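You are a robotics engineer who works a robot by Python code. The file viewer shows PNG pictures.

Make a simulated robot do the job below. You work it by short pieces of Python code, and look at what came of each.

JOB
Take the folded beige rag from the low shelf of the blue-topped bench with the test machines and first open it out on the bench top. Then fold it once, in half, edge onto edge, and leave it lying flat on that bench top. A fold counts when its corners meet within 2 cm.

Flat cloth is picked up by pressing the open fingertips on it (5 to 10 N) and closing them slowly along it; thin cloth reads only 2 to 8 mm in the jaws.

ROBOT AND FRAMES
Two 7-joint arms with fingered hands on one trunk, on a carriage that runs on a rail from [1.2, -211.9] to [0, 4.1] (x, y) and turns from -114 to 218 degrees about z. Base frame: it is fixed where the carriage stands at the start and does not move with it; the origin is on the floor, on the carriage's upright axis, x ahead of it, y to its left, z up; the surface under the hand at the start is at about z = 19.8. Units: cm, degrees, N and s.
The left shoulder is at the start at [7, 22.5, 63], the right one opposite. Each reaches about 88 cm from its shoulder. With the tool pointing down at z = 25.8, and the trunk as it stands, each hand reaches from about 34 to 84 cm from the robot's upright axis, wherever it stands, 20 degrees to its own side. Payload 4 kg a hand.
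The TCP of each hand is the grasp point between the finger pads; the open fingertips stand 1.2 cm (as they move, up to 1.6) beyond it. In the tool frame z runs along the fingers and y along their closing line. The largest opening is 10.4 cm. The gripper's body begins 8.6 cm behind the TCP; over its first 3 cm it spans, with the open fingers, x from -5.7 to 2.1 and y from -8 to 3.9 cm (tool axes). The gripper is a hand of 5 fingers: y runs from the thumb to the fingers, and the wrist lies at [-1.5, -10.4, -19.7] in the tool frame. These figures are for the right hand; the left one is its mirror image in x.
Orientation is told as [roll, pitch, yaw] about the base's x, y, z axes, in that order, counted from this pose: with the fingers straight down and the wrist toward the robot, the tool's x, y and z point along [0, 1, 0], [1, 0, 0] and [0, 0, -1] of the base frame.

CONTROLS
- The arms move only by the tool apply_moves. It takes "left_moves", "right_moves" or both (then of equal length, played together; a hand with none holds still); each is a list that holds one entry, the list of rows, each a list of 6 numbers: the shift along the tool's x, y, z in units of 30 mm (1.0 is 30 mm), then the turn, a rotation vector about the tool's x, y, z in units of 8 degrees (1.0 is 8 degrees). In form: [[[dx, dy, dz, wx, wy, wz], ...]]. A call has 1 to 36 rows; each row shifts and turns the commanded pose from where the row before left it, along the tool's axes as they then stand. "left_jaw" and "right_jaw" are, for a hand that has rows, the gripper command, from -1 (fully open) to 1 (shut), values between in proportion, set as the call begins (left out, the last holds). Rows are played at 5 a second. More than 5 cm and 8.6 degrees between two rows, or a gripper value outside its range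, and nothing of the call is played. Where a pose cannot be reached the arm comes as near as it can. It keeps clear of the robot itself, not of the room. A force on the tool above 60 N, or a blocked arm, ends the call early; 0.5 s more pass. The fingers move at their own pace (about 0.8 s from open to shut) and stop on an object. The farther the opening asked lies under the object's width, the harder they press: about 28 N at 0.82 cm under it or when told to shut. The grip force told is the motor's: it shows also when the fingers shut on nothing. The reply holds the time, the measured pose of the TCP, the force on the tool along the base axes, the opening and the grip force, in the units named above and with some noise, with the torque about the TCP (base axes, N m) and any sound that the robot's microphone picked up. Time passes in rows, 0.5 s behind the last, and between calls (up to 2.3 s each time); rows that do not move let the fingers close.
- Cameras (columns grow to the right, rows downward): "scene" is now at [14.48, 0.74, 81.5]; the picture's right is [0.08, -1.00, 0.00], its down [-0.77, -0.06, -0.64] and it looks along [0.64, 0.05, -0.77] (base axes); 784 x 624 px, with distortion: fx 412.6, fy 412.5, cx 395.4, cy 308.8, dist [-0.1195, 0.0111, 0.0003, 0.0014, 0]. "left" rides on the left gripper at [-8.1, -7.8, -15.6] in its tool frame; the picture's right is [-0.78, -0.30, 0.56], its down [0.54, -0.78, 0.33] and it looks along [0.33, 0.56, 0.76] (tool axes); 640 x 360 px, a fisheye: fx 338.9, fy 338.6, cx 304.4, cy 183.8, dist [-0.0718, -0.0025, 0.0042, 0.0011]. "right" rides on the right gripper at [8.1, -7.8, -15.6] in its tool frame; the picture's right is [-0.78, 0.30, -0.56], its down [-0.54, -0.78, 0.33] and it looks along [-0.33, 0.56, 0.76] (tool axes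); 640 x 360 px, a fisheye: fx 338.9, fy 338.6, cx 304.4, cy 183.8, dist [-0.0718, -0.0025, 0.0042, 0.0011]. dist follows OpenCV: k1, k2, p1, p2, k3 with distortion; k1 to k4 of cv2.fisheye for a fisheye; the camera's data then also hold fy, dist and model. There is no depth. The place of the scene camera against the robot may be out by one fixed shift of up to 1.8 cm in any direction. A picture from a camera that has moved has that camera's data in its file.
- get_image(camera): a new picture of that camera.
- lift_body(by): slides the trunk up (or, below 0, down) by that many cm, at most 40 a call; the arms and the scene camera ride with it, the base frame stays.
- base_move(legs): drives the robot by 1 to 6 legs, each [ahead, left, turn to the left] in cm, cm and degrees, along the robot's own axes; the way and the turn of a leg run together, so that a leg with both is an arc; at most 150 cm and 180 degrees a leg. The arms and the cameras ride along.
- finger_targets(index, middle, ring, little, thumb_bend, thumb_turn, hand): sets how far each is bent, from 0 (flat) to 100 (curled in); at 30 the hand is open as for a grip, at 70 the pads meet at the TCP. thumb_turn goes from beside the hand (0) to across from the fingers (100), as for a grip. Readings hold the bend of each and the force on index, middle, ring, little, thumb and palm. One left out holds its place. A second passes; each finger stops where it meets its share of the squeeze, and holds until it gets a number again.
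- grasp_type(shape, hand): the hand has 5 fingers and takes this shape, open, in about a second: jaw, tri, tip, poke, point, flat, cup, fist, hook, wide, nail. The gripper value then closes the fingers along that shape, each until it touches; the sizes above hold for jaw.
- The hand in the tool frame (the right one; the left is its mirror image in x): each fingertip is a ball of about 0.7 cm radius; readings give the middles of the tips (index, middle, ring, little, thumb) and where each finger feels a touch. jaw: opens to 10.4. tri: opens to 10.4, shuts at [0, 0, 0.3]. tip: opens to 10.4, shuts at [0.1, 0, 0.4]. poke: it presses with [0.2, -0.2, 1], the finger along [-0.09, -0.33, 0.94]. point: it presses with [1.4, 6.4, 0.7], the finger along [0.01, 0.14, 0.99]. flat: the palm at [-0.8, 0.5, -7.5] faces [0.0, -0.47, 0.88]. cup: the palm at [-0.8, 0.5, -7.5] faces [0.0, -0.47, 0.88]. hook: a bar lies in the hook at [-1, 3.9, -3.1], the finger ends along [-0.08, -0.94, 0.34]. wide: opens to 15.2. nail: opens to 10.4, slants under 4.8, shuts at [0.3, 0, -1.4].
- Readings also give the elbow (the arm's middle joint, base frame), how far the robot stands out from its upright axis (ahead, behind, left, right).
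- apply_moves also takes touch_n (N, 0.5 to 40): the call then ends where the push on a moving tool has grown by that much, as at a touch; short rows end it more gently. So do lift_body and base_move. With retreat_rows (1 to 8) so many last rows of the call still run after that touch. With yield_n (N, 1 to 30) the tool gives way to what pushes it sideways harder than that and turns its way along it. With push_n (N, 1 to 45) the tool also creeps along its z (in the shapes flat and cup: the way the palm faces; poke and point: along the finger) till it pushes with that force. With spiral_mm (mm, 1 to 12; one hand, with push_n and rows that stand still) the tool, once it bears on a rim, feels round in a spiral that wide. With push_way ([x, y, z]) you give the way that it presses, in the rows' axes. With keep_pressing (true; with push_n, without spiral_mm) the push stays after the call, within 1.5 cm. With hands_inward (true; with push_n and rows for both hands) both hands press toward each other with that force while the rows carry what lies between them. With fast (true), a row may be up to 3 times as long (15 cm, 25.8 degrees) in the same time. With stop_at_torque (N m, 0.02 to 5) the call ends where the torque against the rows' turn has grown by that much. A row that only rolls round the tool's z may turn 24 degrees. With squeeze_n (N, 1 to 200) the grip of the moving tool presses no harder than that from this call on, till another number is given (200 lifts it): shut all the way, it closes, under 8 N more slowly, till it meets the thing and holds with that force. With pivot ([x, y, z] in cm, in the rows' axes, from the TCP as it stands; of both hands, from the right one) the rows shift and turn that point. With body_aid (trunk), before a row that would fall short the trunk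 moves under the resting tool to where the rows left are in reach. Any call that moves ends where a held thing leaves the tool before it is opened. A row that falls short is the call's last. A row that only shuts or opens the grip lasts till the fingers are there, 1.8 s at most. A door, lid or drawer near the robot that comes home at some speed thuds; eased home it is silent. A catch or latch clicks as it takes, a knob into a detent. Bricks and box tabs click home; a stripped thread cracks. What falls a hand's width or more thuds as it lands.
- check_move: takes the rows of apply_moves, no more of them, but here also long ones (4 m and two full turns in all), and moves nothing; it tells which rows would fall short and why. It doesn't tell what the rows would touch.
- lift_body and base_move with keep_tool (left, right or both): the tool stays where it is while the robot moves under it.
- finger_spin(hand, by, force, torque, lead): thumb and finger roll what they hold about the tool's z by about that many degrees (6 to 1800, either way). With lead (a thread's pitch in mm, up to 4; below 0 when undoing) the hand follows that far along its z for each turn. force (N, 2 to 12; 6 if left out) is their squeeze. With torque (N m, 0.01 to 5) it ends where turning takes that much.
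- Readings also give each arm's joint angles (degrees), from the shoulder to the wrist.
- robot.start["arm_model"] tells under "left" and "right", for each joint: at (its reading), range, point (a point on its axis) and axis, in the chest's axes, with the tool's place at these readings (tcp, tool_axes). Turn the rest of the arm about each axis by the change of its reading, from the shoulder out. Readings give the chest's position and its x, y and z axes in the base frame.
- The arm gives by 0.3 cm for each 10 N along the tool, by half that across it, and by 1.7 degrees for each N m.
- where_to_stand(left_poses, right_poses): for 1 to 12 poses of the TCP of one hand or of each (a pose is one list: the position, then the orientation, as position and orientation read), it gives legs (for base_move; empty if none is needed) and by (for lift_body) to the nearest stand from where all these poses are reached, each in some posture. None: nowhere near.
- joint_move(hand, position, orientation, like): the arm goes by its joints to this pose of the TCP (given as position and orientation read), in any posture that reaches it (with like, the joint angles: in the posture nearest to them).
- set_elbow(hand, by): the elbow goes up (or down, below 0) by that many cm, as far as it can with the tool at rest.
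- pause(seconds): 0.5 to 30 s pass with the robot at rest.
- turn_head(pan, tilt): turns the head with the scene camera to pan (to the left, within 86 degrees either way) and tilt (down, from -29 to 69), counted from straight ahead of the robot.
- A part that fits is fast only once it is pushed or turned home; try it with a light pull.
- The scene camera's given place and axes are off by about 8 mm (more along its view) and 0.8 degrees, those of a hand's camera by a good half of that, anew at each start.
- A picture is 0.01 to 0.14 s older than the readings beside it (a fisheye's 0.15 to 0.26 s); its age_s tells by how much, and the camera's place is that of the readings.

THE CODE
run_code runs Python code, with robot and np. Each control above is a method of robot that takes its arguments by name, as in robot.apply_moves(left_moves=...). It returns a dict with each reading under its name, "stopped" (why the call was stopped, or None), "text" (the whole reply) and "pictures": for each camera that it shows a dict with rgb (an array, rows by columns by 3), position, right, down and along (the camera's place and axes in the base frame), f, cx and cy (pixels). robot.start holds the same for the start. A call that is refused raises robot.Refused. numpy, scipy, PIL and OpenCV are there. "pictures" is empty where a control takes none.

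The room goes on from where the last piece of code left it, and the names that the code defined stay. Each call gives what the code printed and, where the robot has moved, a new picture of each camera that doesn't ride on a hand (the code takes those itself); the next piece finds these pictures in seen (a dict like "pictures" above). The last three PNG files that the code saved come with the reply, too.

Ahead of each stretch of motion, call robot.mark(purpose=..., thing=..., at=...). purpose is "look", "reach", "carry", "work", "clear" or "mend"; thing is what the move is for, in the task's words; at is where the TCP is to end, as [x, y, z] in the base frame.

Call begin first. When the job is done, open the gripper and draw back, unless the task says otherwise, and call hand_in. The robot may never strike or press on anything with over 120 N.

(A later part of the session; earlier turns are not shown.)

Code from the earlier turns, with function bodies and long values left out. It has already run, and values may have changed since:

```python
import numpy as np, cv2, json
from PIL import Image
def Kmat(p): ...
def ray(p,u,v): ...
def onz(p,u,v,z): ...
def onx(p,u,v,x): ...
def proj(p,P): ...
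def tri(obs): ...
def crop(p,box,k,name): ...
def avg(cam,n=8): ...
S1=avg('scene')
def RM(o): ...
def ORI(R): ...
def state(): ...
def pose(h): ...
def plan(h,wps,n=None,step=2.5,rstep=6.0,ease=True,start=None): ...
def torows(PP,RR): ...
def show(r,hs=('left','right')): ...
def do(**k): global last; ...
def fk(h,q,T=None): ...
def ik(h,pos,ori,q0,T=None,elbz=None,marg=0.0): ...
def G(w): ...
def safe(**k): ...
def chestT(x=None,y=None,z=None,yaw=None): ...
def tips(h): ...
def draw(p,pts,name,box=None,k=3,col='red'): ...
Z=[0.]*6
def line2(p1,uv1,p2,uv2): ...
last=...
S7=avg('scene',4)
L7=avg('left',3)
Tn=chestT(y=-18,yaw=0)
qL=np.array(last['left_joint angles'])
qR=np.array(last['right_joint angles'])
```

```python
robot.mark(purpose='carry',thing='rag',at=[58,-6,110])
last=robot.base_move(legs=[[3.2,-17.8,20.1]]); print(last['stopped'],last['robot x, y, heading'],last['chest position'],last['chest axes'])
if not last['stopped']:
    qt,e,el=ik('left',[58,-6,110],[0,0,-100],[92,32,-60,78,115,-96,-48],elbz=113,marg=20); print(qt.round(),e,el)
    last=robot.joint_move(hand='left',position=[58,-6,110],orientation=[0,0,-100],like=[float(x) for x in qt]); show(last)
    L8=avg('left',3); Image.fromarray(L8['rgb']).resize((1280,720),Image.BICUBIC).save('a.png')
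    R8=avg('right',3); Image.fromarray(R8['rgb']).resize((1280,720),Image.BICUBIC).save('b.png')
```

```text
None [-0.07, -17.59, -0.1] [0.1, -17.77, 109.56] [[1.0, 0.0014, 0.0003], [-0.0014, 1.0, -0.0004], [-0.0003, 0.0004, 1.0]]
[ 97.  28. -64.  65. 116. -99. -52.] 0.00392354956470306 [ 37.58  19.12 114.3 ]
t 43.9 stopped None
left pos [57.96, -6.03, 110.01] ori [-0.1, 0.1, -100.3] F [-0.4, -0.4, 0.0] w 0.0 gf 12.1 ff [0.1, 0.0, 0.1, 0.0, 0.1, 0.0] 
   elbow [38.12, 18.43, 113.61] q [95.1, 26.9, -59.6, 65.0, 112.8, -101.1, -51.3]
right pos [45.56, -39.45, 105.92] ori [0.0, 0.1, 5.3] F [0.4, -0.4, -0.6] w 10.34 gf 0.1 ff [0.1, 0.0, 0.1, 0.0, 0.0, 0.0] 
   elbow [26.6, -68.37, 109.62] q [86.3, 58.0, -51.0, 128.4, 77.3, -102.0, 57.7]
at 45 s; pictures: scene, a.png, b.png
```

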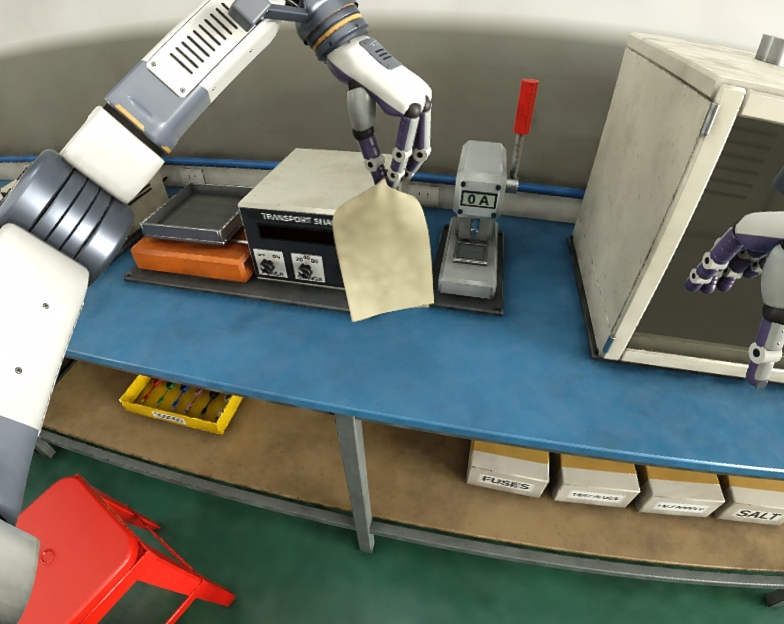

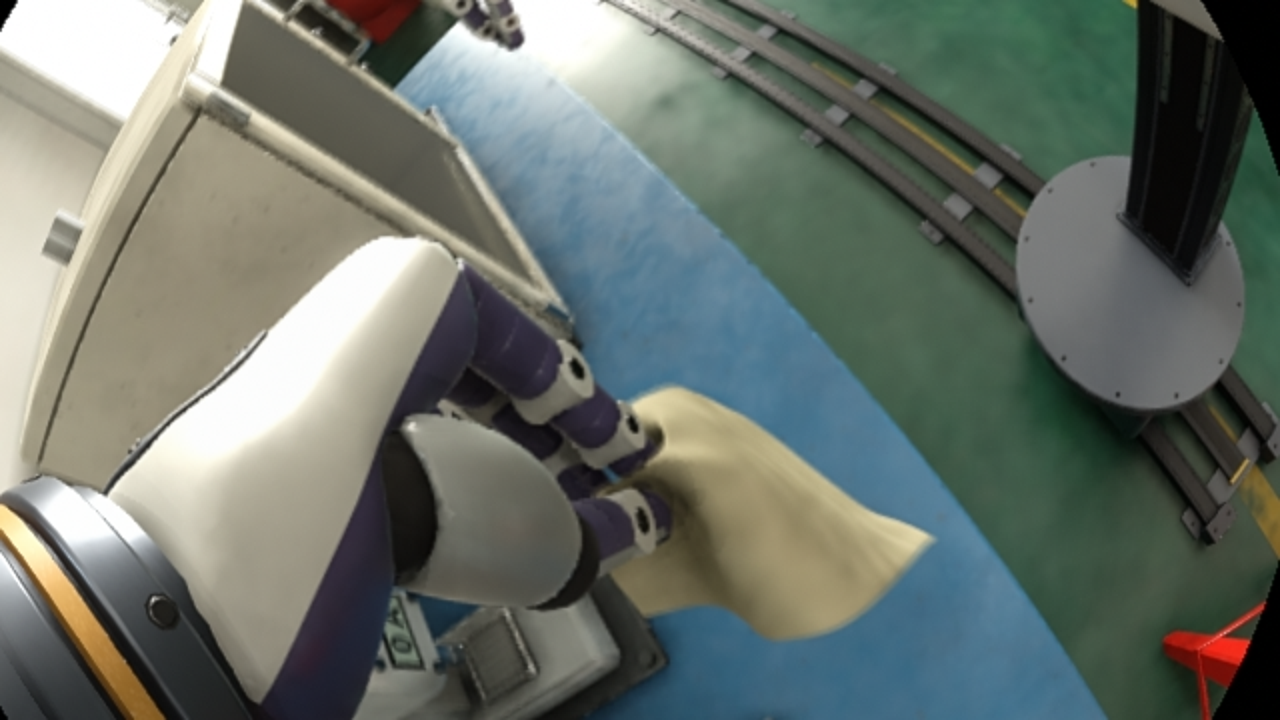

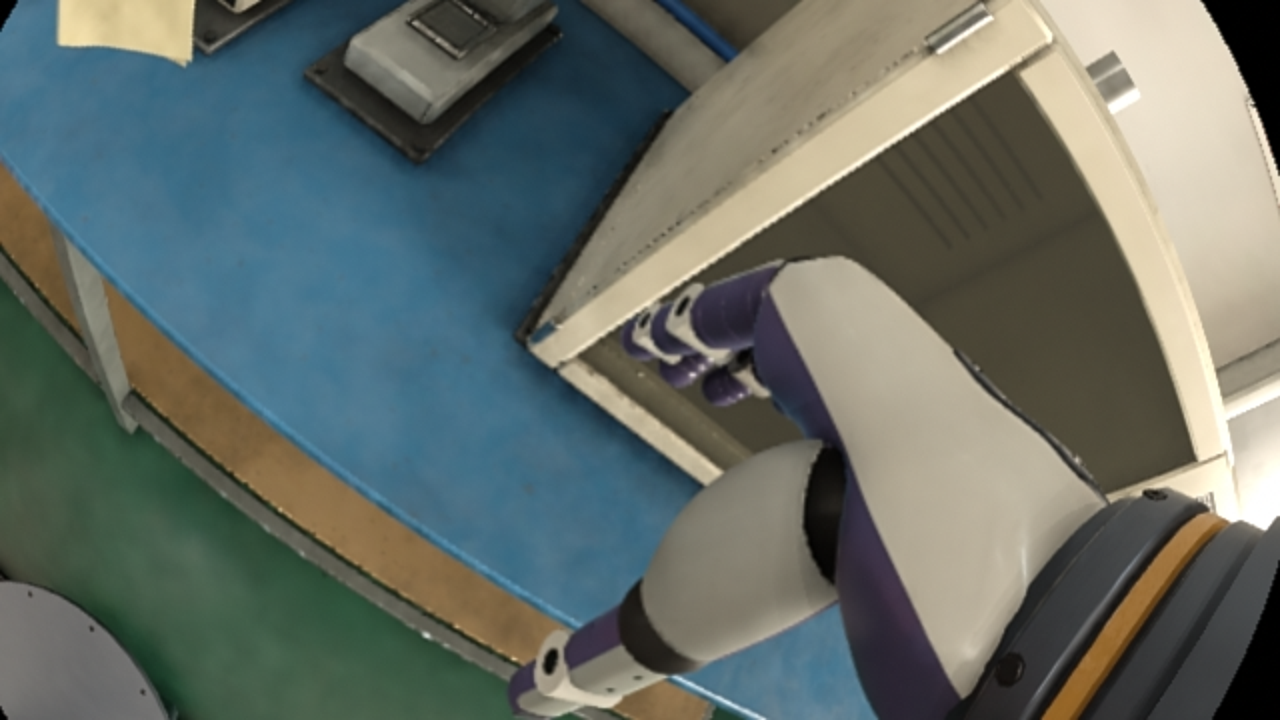

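```python
S8=avg('scene',6); R8=avg('right',6)
crop(S8,(320,170,450,330),8,'a.png'); crop(R8,(20,0,120,50),12,'b.png')
print(tri([(S8,353,321),(R8,29.5,22),(L8,467,270)]),tri([(S8,433,303),(R8,96,30)]),tri([(S8,431,308),(R8,92,33)]))
```

```text
(array([52.52, -2.19, 91.66]), [0.3, 0.36, 0.3]) (array([ 57.27, -11.96,  92.75]), [0.1, 0.1]) (array([ 56.81, -11.76,  92.32]), [0.01, 0.01])
at 47 s; pictures: a.png, b.png
```

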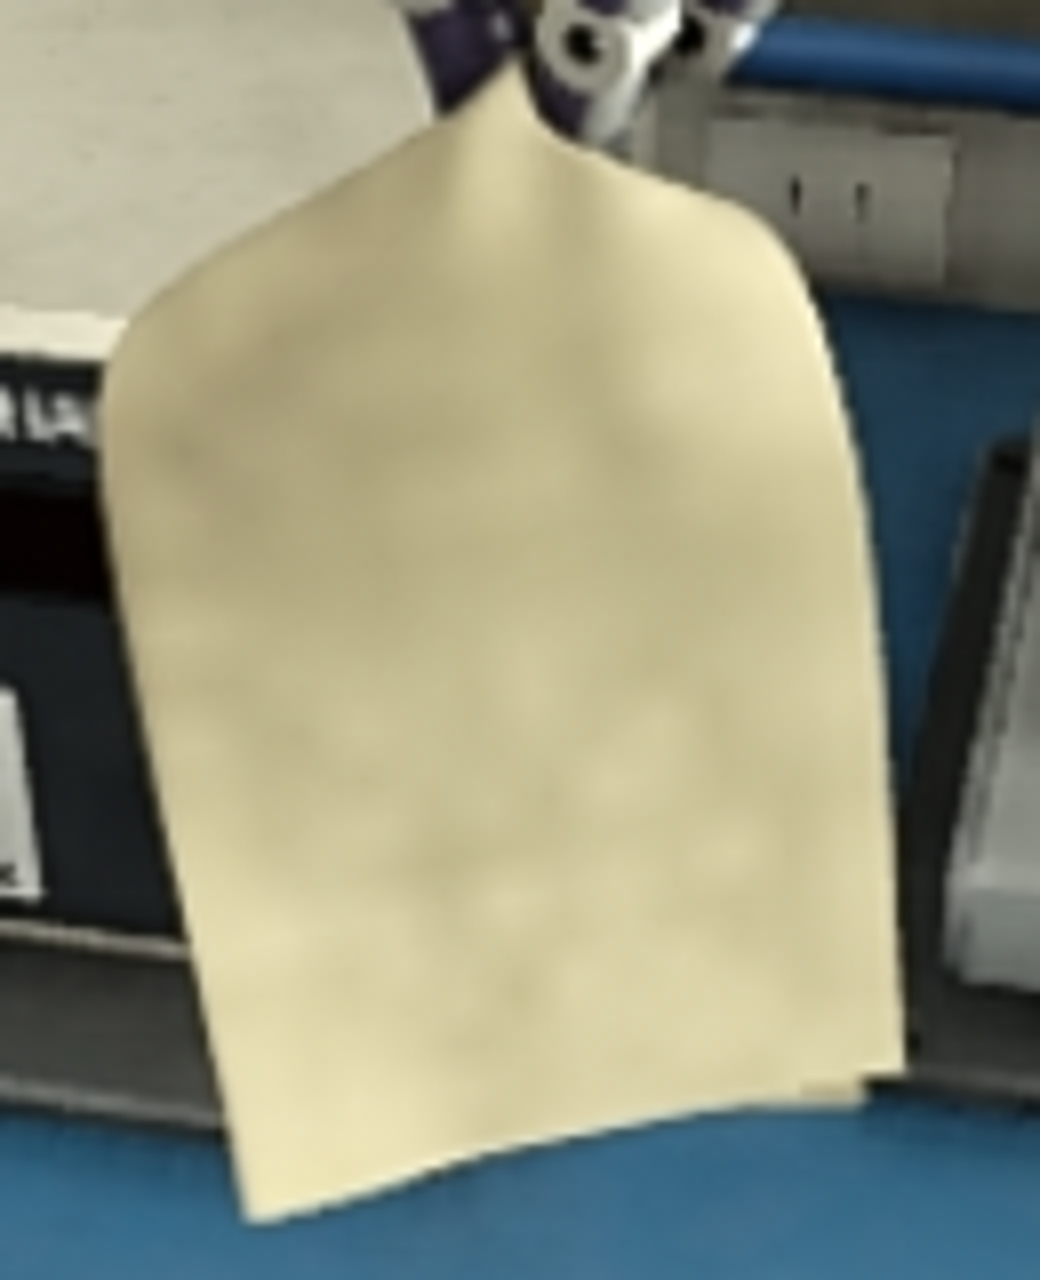

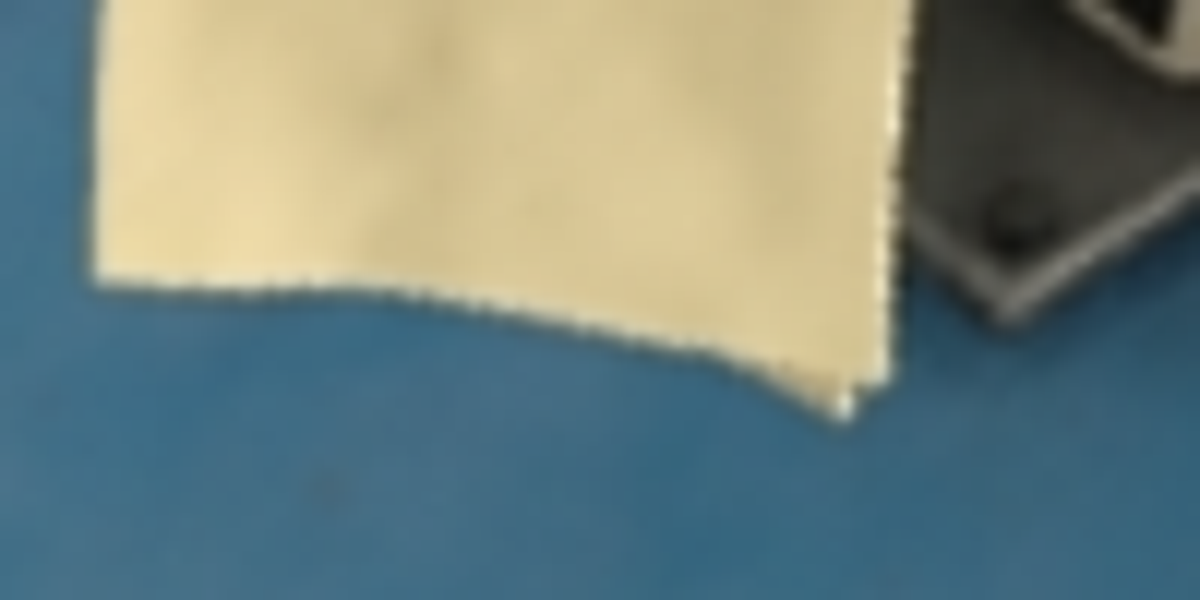

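```python
print('press base',tri([(S7,443,270),(S1,580,253)]),tri([(S7,389,277),(S1,510,252)]))
print('plate',tri([(S8,503,317),(R8,209,82),(S7,455,297)]),tri([(R8,152,39),(S7,380,303)]),tri([(S8,593,360),(R8,258,169),(S7,546,315)]))
print('edge',[onz(R8,*q,76.3) for q in [(30,112),(150,217),(240,286)]],[onz(S8,*q,76.3) for q in [(200,382),(450,425),(700,461)]])
wl=[([51,-17,101],[0,0,-100]),([47.5,-24,92.5],[0,0,-102]),([55,-25.3,89.5],[8,0,-97]),([63,-25.3,84.5],[16,0,-91]),([69.5,-25.3,80.3],[20,0,-88.6])]
qL=np.array(last['left_joint angles'])
for P,o in wl+[([71.1,-25.3,78],[20,0,-88.6]),([62,-28,78],[0,0,-90]),([62,-7,78],[0,0,-90])]:
    qL,e,el=ik('left',P,o,qL,marg=15); p,R,pts=fk('left',qL); print(P,qL.round(),round(e,2),el,pts[5])
rl=plan('left',wl,step=1.9); rr=plan('right',[([43,-50,92],[0,-10,30])],n=14); rr=rr+[Z]*(len(rl)-len(rr))
print(len(rl),robot.check_move(left_moves=[rl],right_moves=[rr])['text'])
```

```text
press base (array([ 78.09, -21.56,  81.08]), [0.14, 0.14]) (array([ 77.23, -10.93,  81.12]), [0.0, 0.0])
plate (array([ 76.32, -24.14,  75.24]), [0.15, 0.09, 0.11]) (array([77.05, -9.13, 74.5 ]), [0.32, 0.32]) (array([ 68.27, -40.39,  75.38]), [0.27, 0.1, 0.17])
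edge [array([49.59, -4.89, 76.3 ]), array([ 50.25, -30.84,  76.3 ]), array([ 49.61, -46.94,  76.3 ])] [array([48.64, 24.49, 76.3 ]), array([ 49.61, -16.62,  76.3 ]), array([ 49.88, -53.61,  76.3 ])]
[51, -17, 101] [ 85.  25. -63.  89. 107. -84. -35.] 0.0 [ 38.6   17.73 107.64] [ 54.29  -6.98 120.72]
[47.5, -24, 92.5] [ 78.  19. -69.  94.  98. -75. -31.] 0.0 [ 39.26  14.31 103.28] [ 51.14 -14.1  112.22]
[55, -25.3, 89.5] [ 77.  16. -72.  84.  90. -68. -37.] 0.0 [ 39.6   12.53 102.6 ] [ 55.03 -14.79 109.24]
[63, -25.3, 84.5] [ 74.  13. -74.  72.  83. -58. -43.] 0.0 [ 39.63  10.44 100.91] [ 59.19 -14.79 103.87]
[69.5, -25.3, 80.3] [ 72.   5. -73.  53.  83. -52. -56.] 0.0 [39.77  6.1  99.74] [ 63.91 -14.99  99.35]
[71.1, -25.3, 78] [ 71.   2. -72.  43.  86. -51. -64.] 0.0 [39.6   3.78 99.16] [ 65.52 -14.99  97.05]
[62, -28, 78] [ 71.   1. -72.  49.  92. -65. -52.] 0.0 [39.47  3.64 98.77] [ 63.5  -17.56  97.72]
[62, -7, 78] [ 66.  28. -67.  66.  99. -72. -62.] 0.0 [35.65 19.32 97.88] [63.5   3.44 97.72]
29 every row is in reach
left fingertips at the last pose, as now bent (base frame): [[69.3, -25.9, 79.7], [70.9, -25.6, 80.3], [72.3, -25.1, 81.2], [73.2, -25.4, 82.9], [69.7, -24.5, 79.9]]
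right fingertips at the last pose, as now bent (base frame): [[47.6, -46.5, 92.7], [48.5, -48.0, 92.6], [49.3, -49.5, 93.0], [49.6, -51.0, 94.8], [37.9, -52.8, 90.8]]
at 47 s; pictures: scene
```

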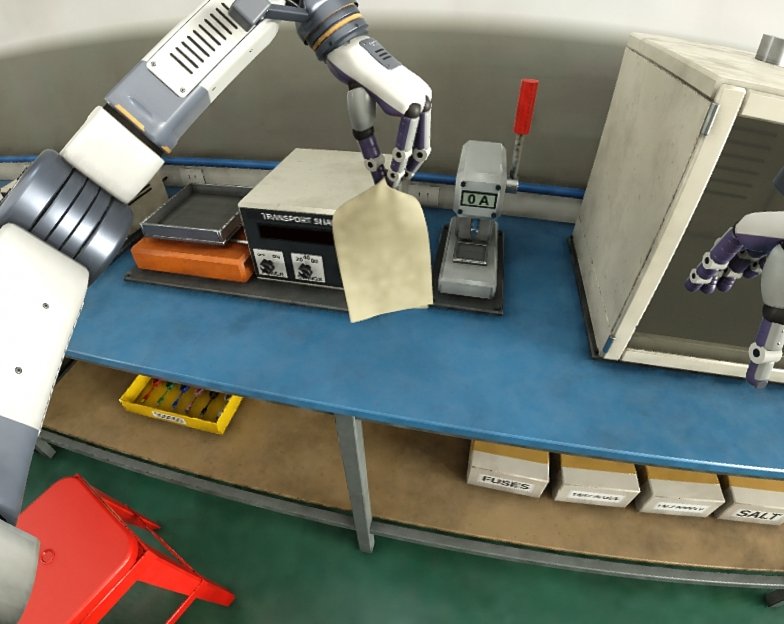

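```python
robot.mark(purpose='carry',thing='rag',at=[69.5,-25.3,80.3])
do(left=rl,right=rr); show(last)
def look(n=3,sbox=(380,230,660,470),sk=4):
    global LL,RR_,SS
    LL=avg('left',n); RR_=avg('right',n); SS=avg('scene',n)
    Image.fromarray(LL['rgb']).resize((1280,720),Image.BICUBIC).save('l.png')
    Image.fromarray(RR_['rgb']).resize((1280,720),Image.BICUBIC).save('r.png')
    crop(SS,sbox,sk,'s.png')
look()
```

```text
t 53.3 stopped None
left pos [69.56, -25.28, 80.26] ori [20.0, -0.2, -88.4] F [0.0, -0.6, 0.3] w 0.0 gf 12.2 ff [0.0, 0.0, 0.1, 0.0, 0.0, 0.1] 
   elbow [39.53, 6.07, 99.78] q [72.3, 5.3, -73.5, 52.1, 84.0, -51.7, -56.9]
right pos [42.88, -49.98, 92.12] ori [0.1, -10.0, 29.9] F [-0.2, -1.1, 0.1] w 10.39 gf 0.1 ff [0.0, 0.0, 0.0, 0.0, 0.0, 0.0] 
   elbow [4.17, -74.31, 112.97] q [56.8, 100.1, -60.1, 132.4, 87.5, -37.4, 6.3]
at 53 s; pictures: scene, l.png, r.png, s.png
```

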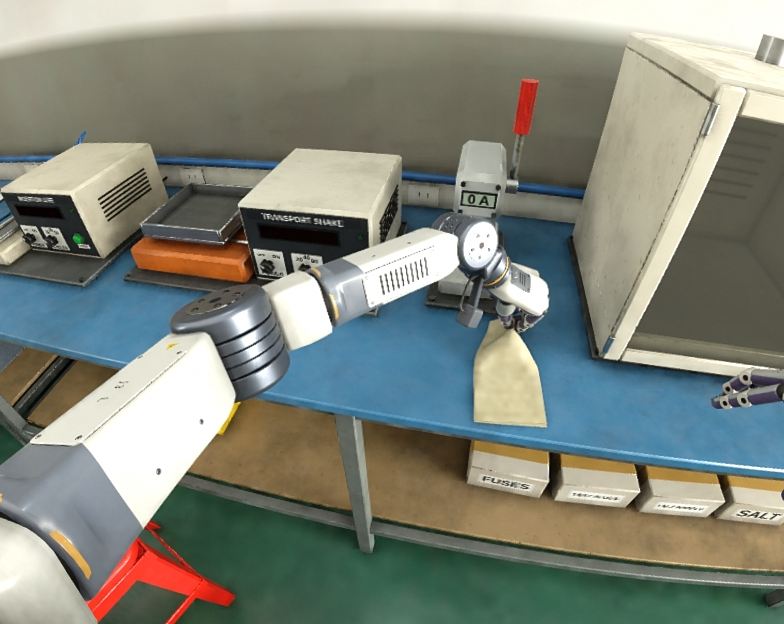

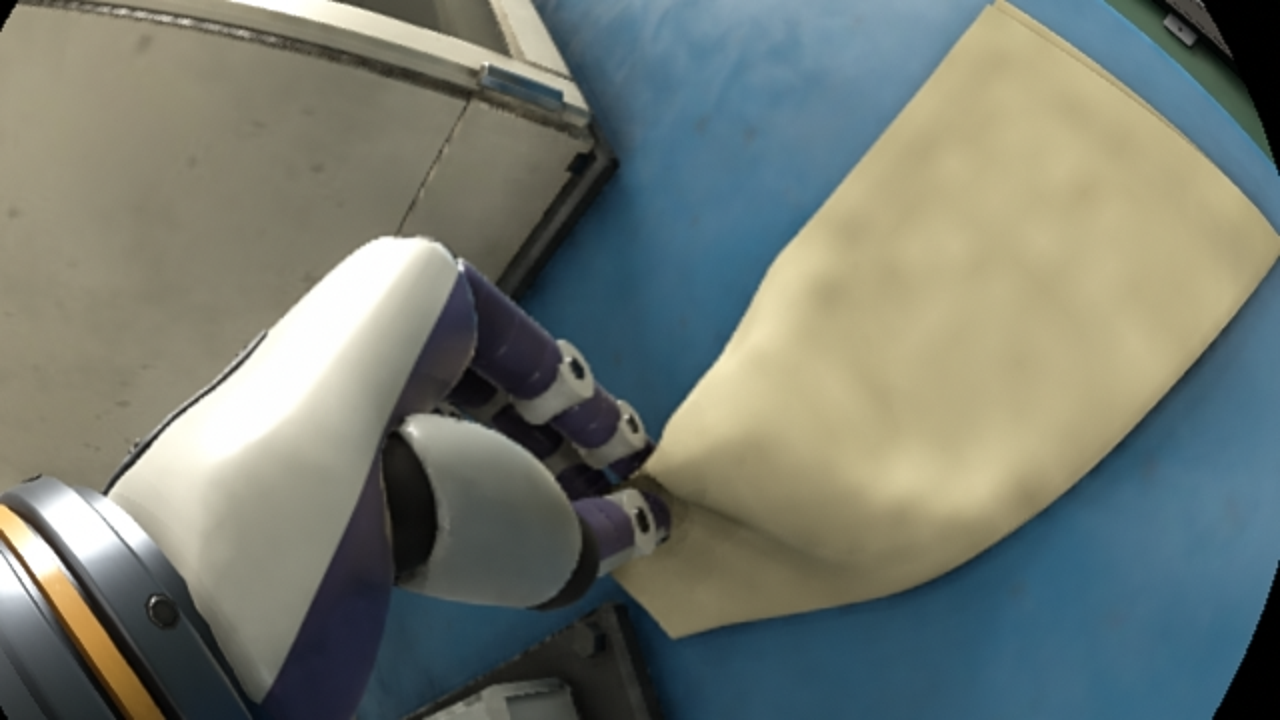

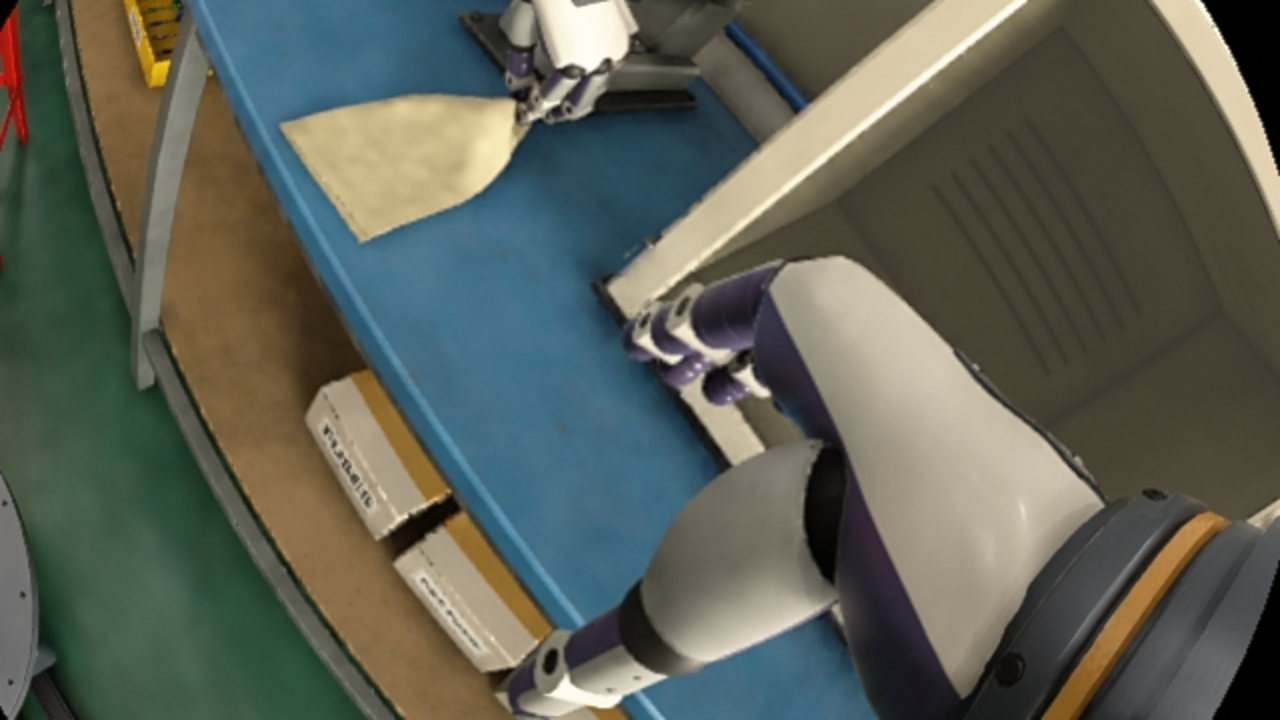

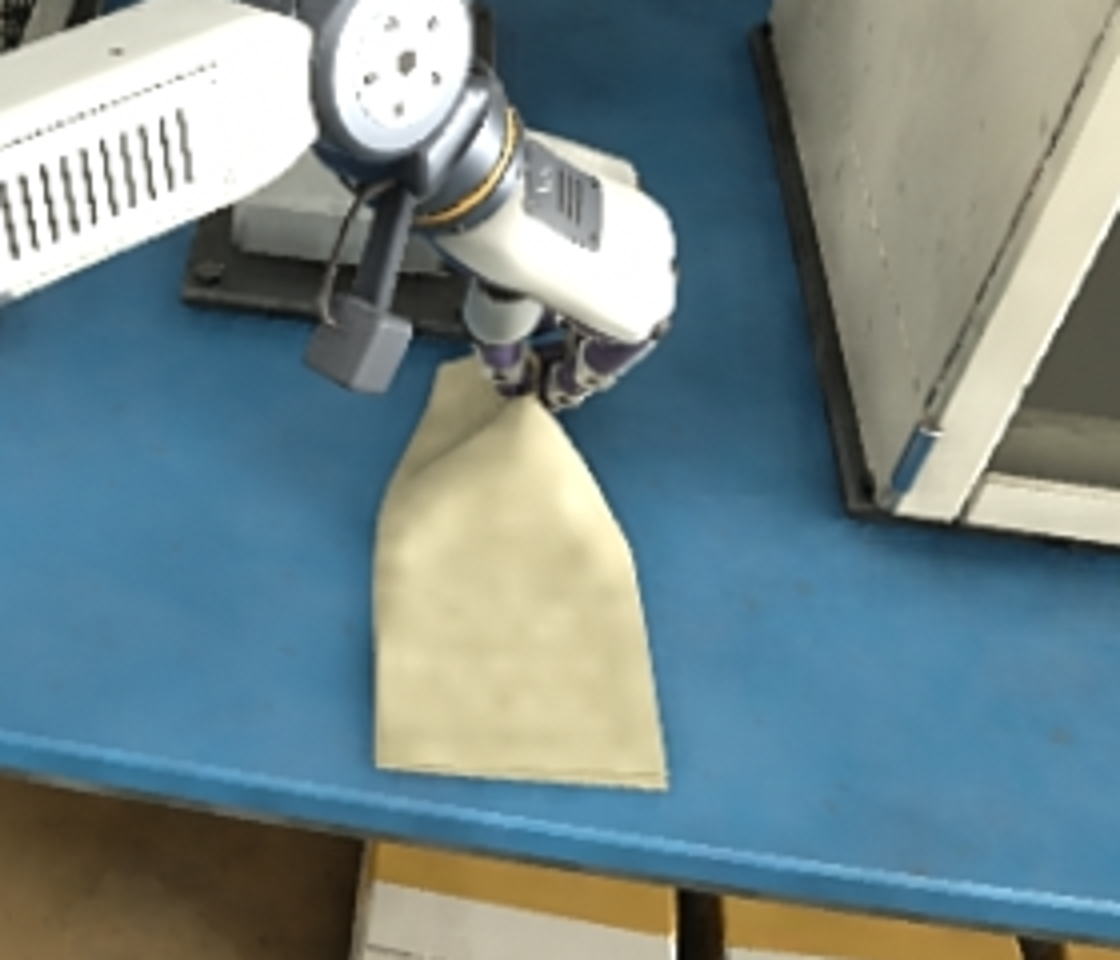

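```python
nl=tri([(SS,474,421.7),(RR_,140,62.5),(LL,641,121)]); nr=tri([(SS,546.5,427),(RR_,181,120),(LL,499,-1)]); fl=tri([(SS,489.8,320.7),(LL,336,319)])
print(nl,nr,fl)
for z in (75.5,76,76.5):
    print(z,'S',[onz(SS,*q,z) for q in [(474,421.7),(546.5,427),(489.8,320.7),(474,430),(546,441),(426,305)]])
    print(z,'R',[onz(RR_,*q,z) for q in [(140,62.5),(181,120),(128,60),(170,131)]])
    print(z,'L',[onz(LL,*q,z) for q in [(641,121),(499,-1),(336,319),(311,302),(333,358),(552,0),(637,82)]])
```

```text
(array([ 51.38, -20.28,  75.8 ]), [0.2, 0.52, 0.36]) (array([ 52.38, -31.11,  75.93]), [0.16, 0.47, 0.34]) (array([ 71.52, -21.2 ,  77.96]), [0.1, 0.1])
75.5 S [array([ 51.44, -20.14,  75.5 ]), array([ 52.58, -31.08,  75.5 ]), array([ 74.36, -21.49,  75.5 ]), array([ 49.99, -20.25,  75.5 ]), array([ 50.11, -30.91,  75.5 ]), array([76.28, -8.88, 75.5 ])]
75.5 R [array([ 52.  , -20.33,  75.5 ]), array([ 53.16, -31.09,  75.5 ]), array([ 50.42, -19.42,  75.5 ]), array([ 50.89, -32.09,  75.5 ])]
75.5 L [array([ 50.94, -20.16,  75.5 ]), array([ 51.97, -31.28,  75.5 ]), array([ 74.02, -21.76,  75.5 ]), array([ 76.09, -23.94,  75.5 ]), array([ 75.68, -19.07,  75.5 ]), array([ 49.58, -28.41,  75.5 ]), array([ 49.6 , -21.59,  75.5 ])]
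76 S [array([ 51.1, -20.1,  76. ]), array([ 52.23, -30.94,  76.  ]), array([ 73.81, -21.43,  76.  ]), array([ 49.67, -20.21,  76.  ]), array([ 49.79, -30.77,  76.  ]), array([75.72, -8.95, 76.  ])]
76 R [array([ 51.63, -20.79,  76.  ]), array([ 52.78, -31.37,  76.  ]), array([ 50.08, -19.89,  76.  ]), array([ 50.55, -32.35,  76.  ])]
76 L [array([ 51.1 , -20.09,  76.  ]), array([ 52.1 , -30.87,  76.  ]), array([ 73.48, -21.64,  76.  ]), array([ 75.49, -23.76,  76.  ]), array([ 75.09, -19.03,  76.  ]), array([ 49.79, -28.09,  76.  ]), array([ 49.81, -21.48,  76.  ])]
76.5 S [array([ 50.77, -20.05,  76.5 ]), array([ 51.89, -30.8 ,  76.5 ]), array([ 73.27, -21.38,  76.5 ]), array([ 49.35, -20.17,  76.5 ]), array([ 49.47, -30.63,  76.5 ]), array([75.16, -9.01, 76.5 ])]
76.5 R [array([ 51.27, -21.24,  76.5 ]), array([ 52.4 , -31.65,  76.5 ]), array([ 49.74, -20.36,  76.5 ]), array([ 50.2 , -32.61,  76.5 ])]
76.5 L [array([ 51.27, -20.02,  76.5 ]), array([ 52.23, -30.47,  76.5 ]), array([ 72.95, -21.52,  76.5 ]), array([ 74.89, -23.57,  76.5 ]), array([ 74.51, -18.99,  76.5 ]), array([ 49.99, -27.77,  76.5 ]), array([ 50.01, -21.37,  76.5 ])]
at 53 s; pictures: none, as the robot has not moved
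```

```python
ZT=75.7
robot.mark(purpose='carry',thing='rag',at=[71.7,-27.2,77.5])
rows=plan('left',[([71.0,-26.8,79.0],[18,0,-90]),([71.7,-27.2,78.0],[17,0,-91]),([71.7,-27.2,76.9],None)],step=0.5,ease=False)
if safe(left=rows,touch_n=3):
    show(last,['left']); print(tips('left'))
    robot.mark(purpose='clear',thing='rag',at=[70,-27.5,81])
    do(left=[Z]*4,left_jaw=G(4.0)); show(last,['left'])
    look()
```

```text
t 56.0 stopped stopped in row 10 (left hand): the force on the tool changed by as much as was asked; the commanded pose now lies on the row's line, as far along as the tool got
left pos [71.75, -27.36, 77.56] ori [17.2, -0.1, -91.2] F [-0.7, 0.7, 0.0] w 0.0 gf 11.8 ff [0.0, 0.0, 0.1, 0.1, 0.1, 0.0] 
   elbow [39.51, -2.37, 101.68] q [75.3, -8.4, -76.0, 22.9, 100.1, -53.5, -78.1]
[[ 71.43 -27.84  76.94]
 [ 72.94 -27.83  77.45]
 [ 74.36 -27.34  78.28]
 [ 75.4  -27.61  79.99]
 [ 71.83 -26.52  77.13]]
t 57.8 stopped None
left pos [71.78, -27.32, 77.53] ori [17.1, -0.1, -91.2] F [-0.7, -0.3, 0.1] w 4.04 gf 0.0 ff [0.0, 0.0, 0.0, 0.0, 0.1, 0.0] 
   elbow [39.61, -2.25, 101.69] q [75.3, -8.3, -76.0, 23.0, 100.0, -53.5, -78.1]
at 58 s; pictures: scene, l.png, r.png, s.png
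```

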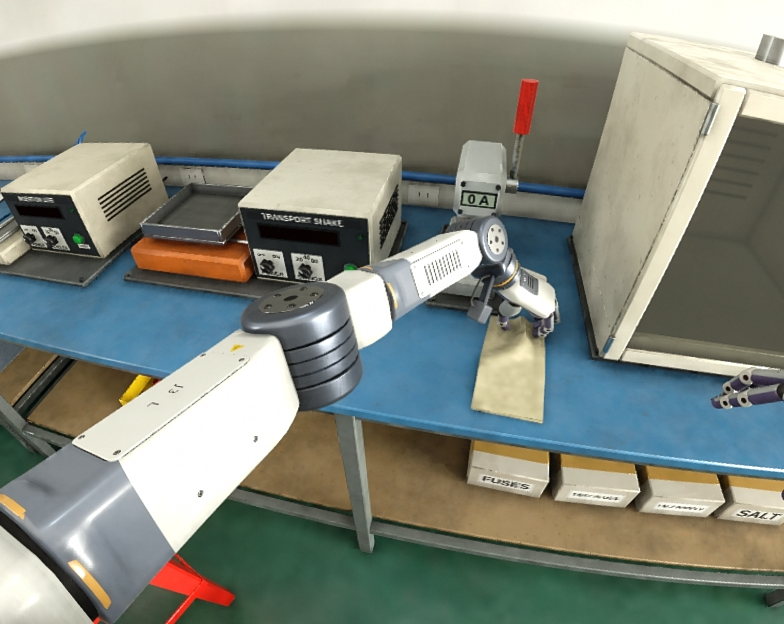

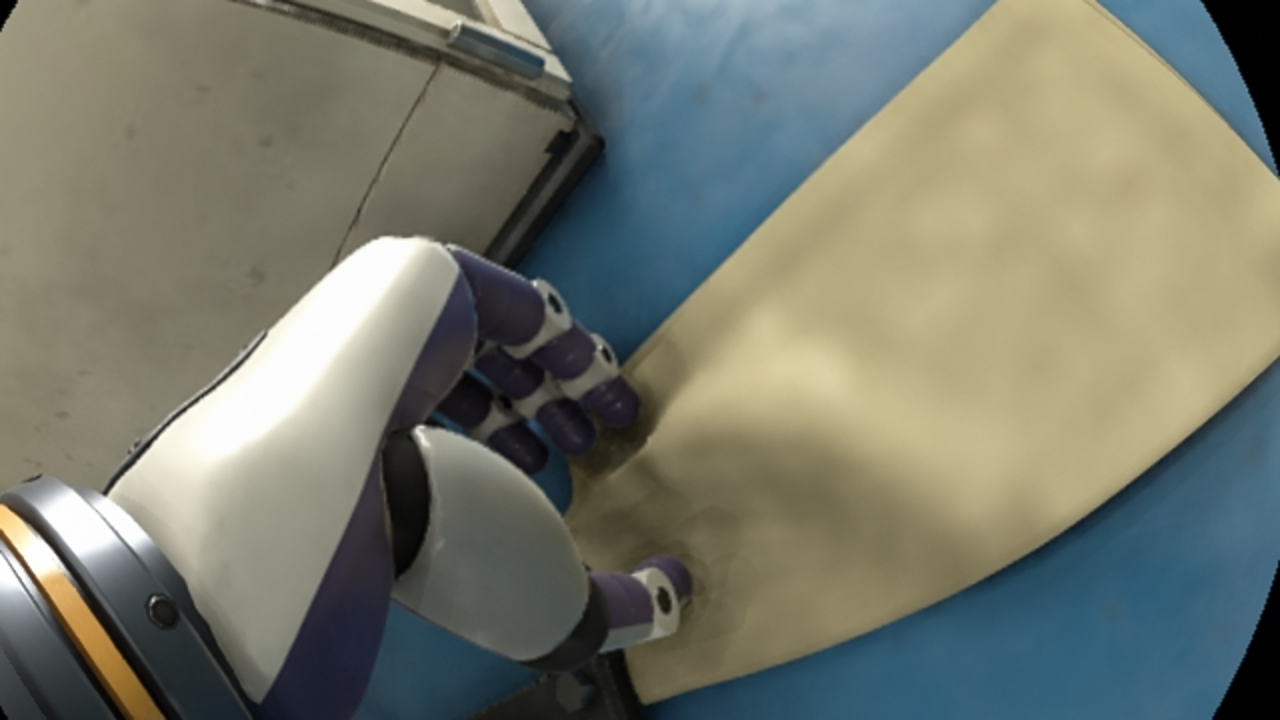

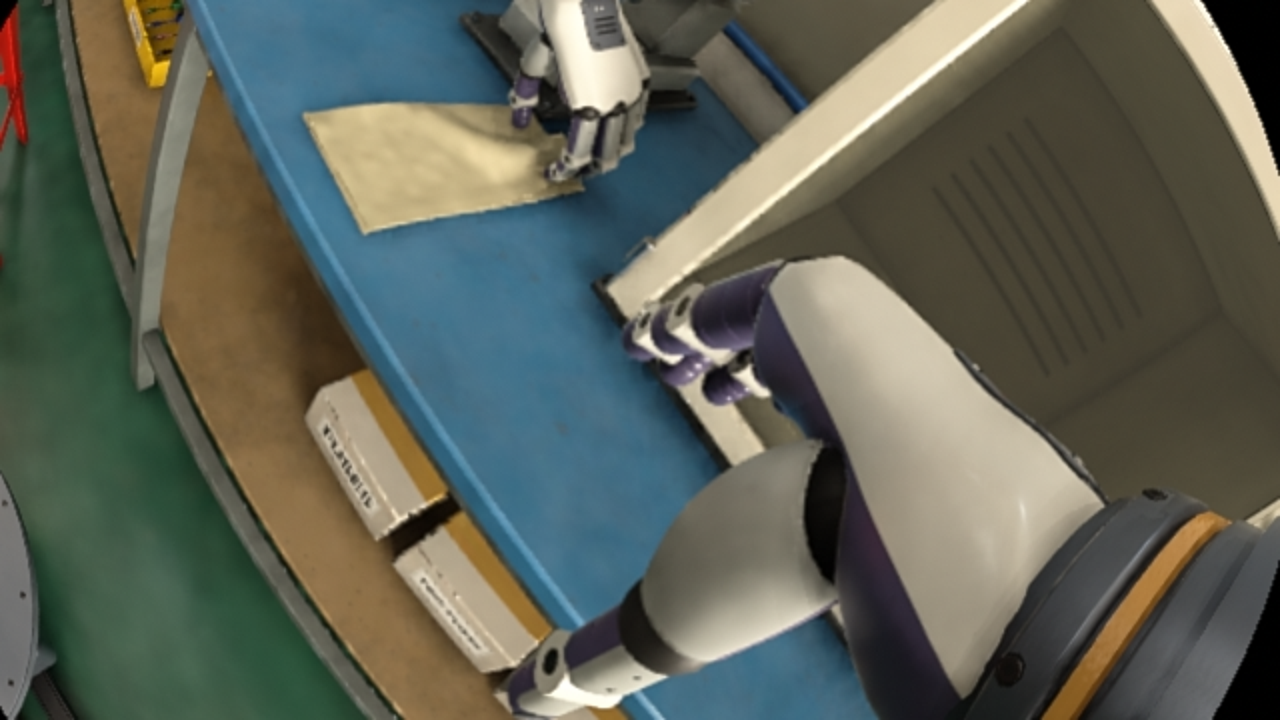

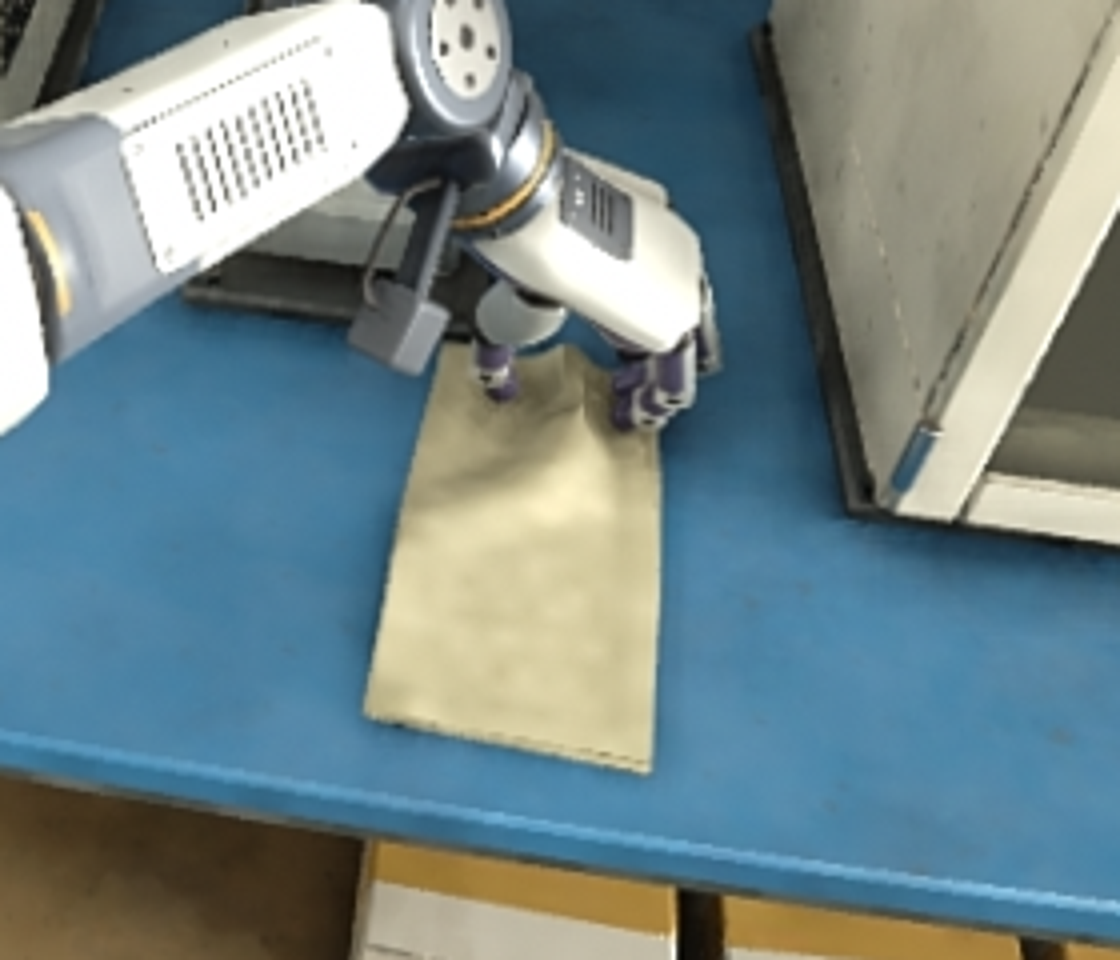

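```python
robot.mark(purpose='reach',thing='upper layer of the rag',at=[63,-30.2,79.3])
rows=plan('left',[([71,-27.6,80.3],[15,0,-91]),([66,-29.3,81],[5,0,-92]),([63,-30.2,79.3],[0,0,-92])],step=1.6)
if safe(left=rows):
    show(last,['left']); look(5)
```

```text
t 60.1 stopped None
left pos [63.08, -30.07, 79.35] ori [-0.2, 0.0, -91.6] F [-0.1, -0.6, -0.5] w 4.04 gf 0.1 ff [0.0, 0.0, 0.0, 0.0, 0.0, 0.1] 
   elbow [39.9, -0.02, 102.32] q [76.7, -4.5, -81.3, 37.9, 105.1, -63.3, -58.3]
at 60 s; pictures: scene, l.png, r.png, s.png
```

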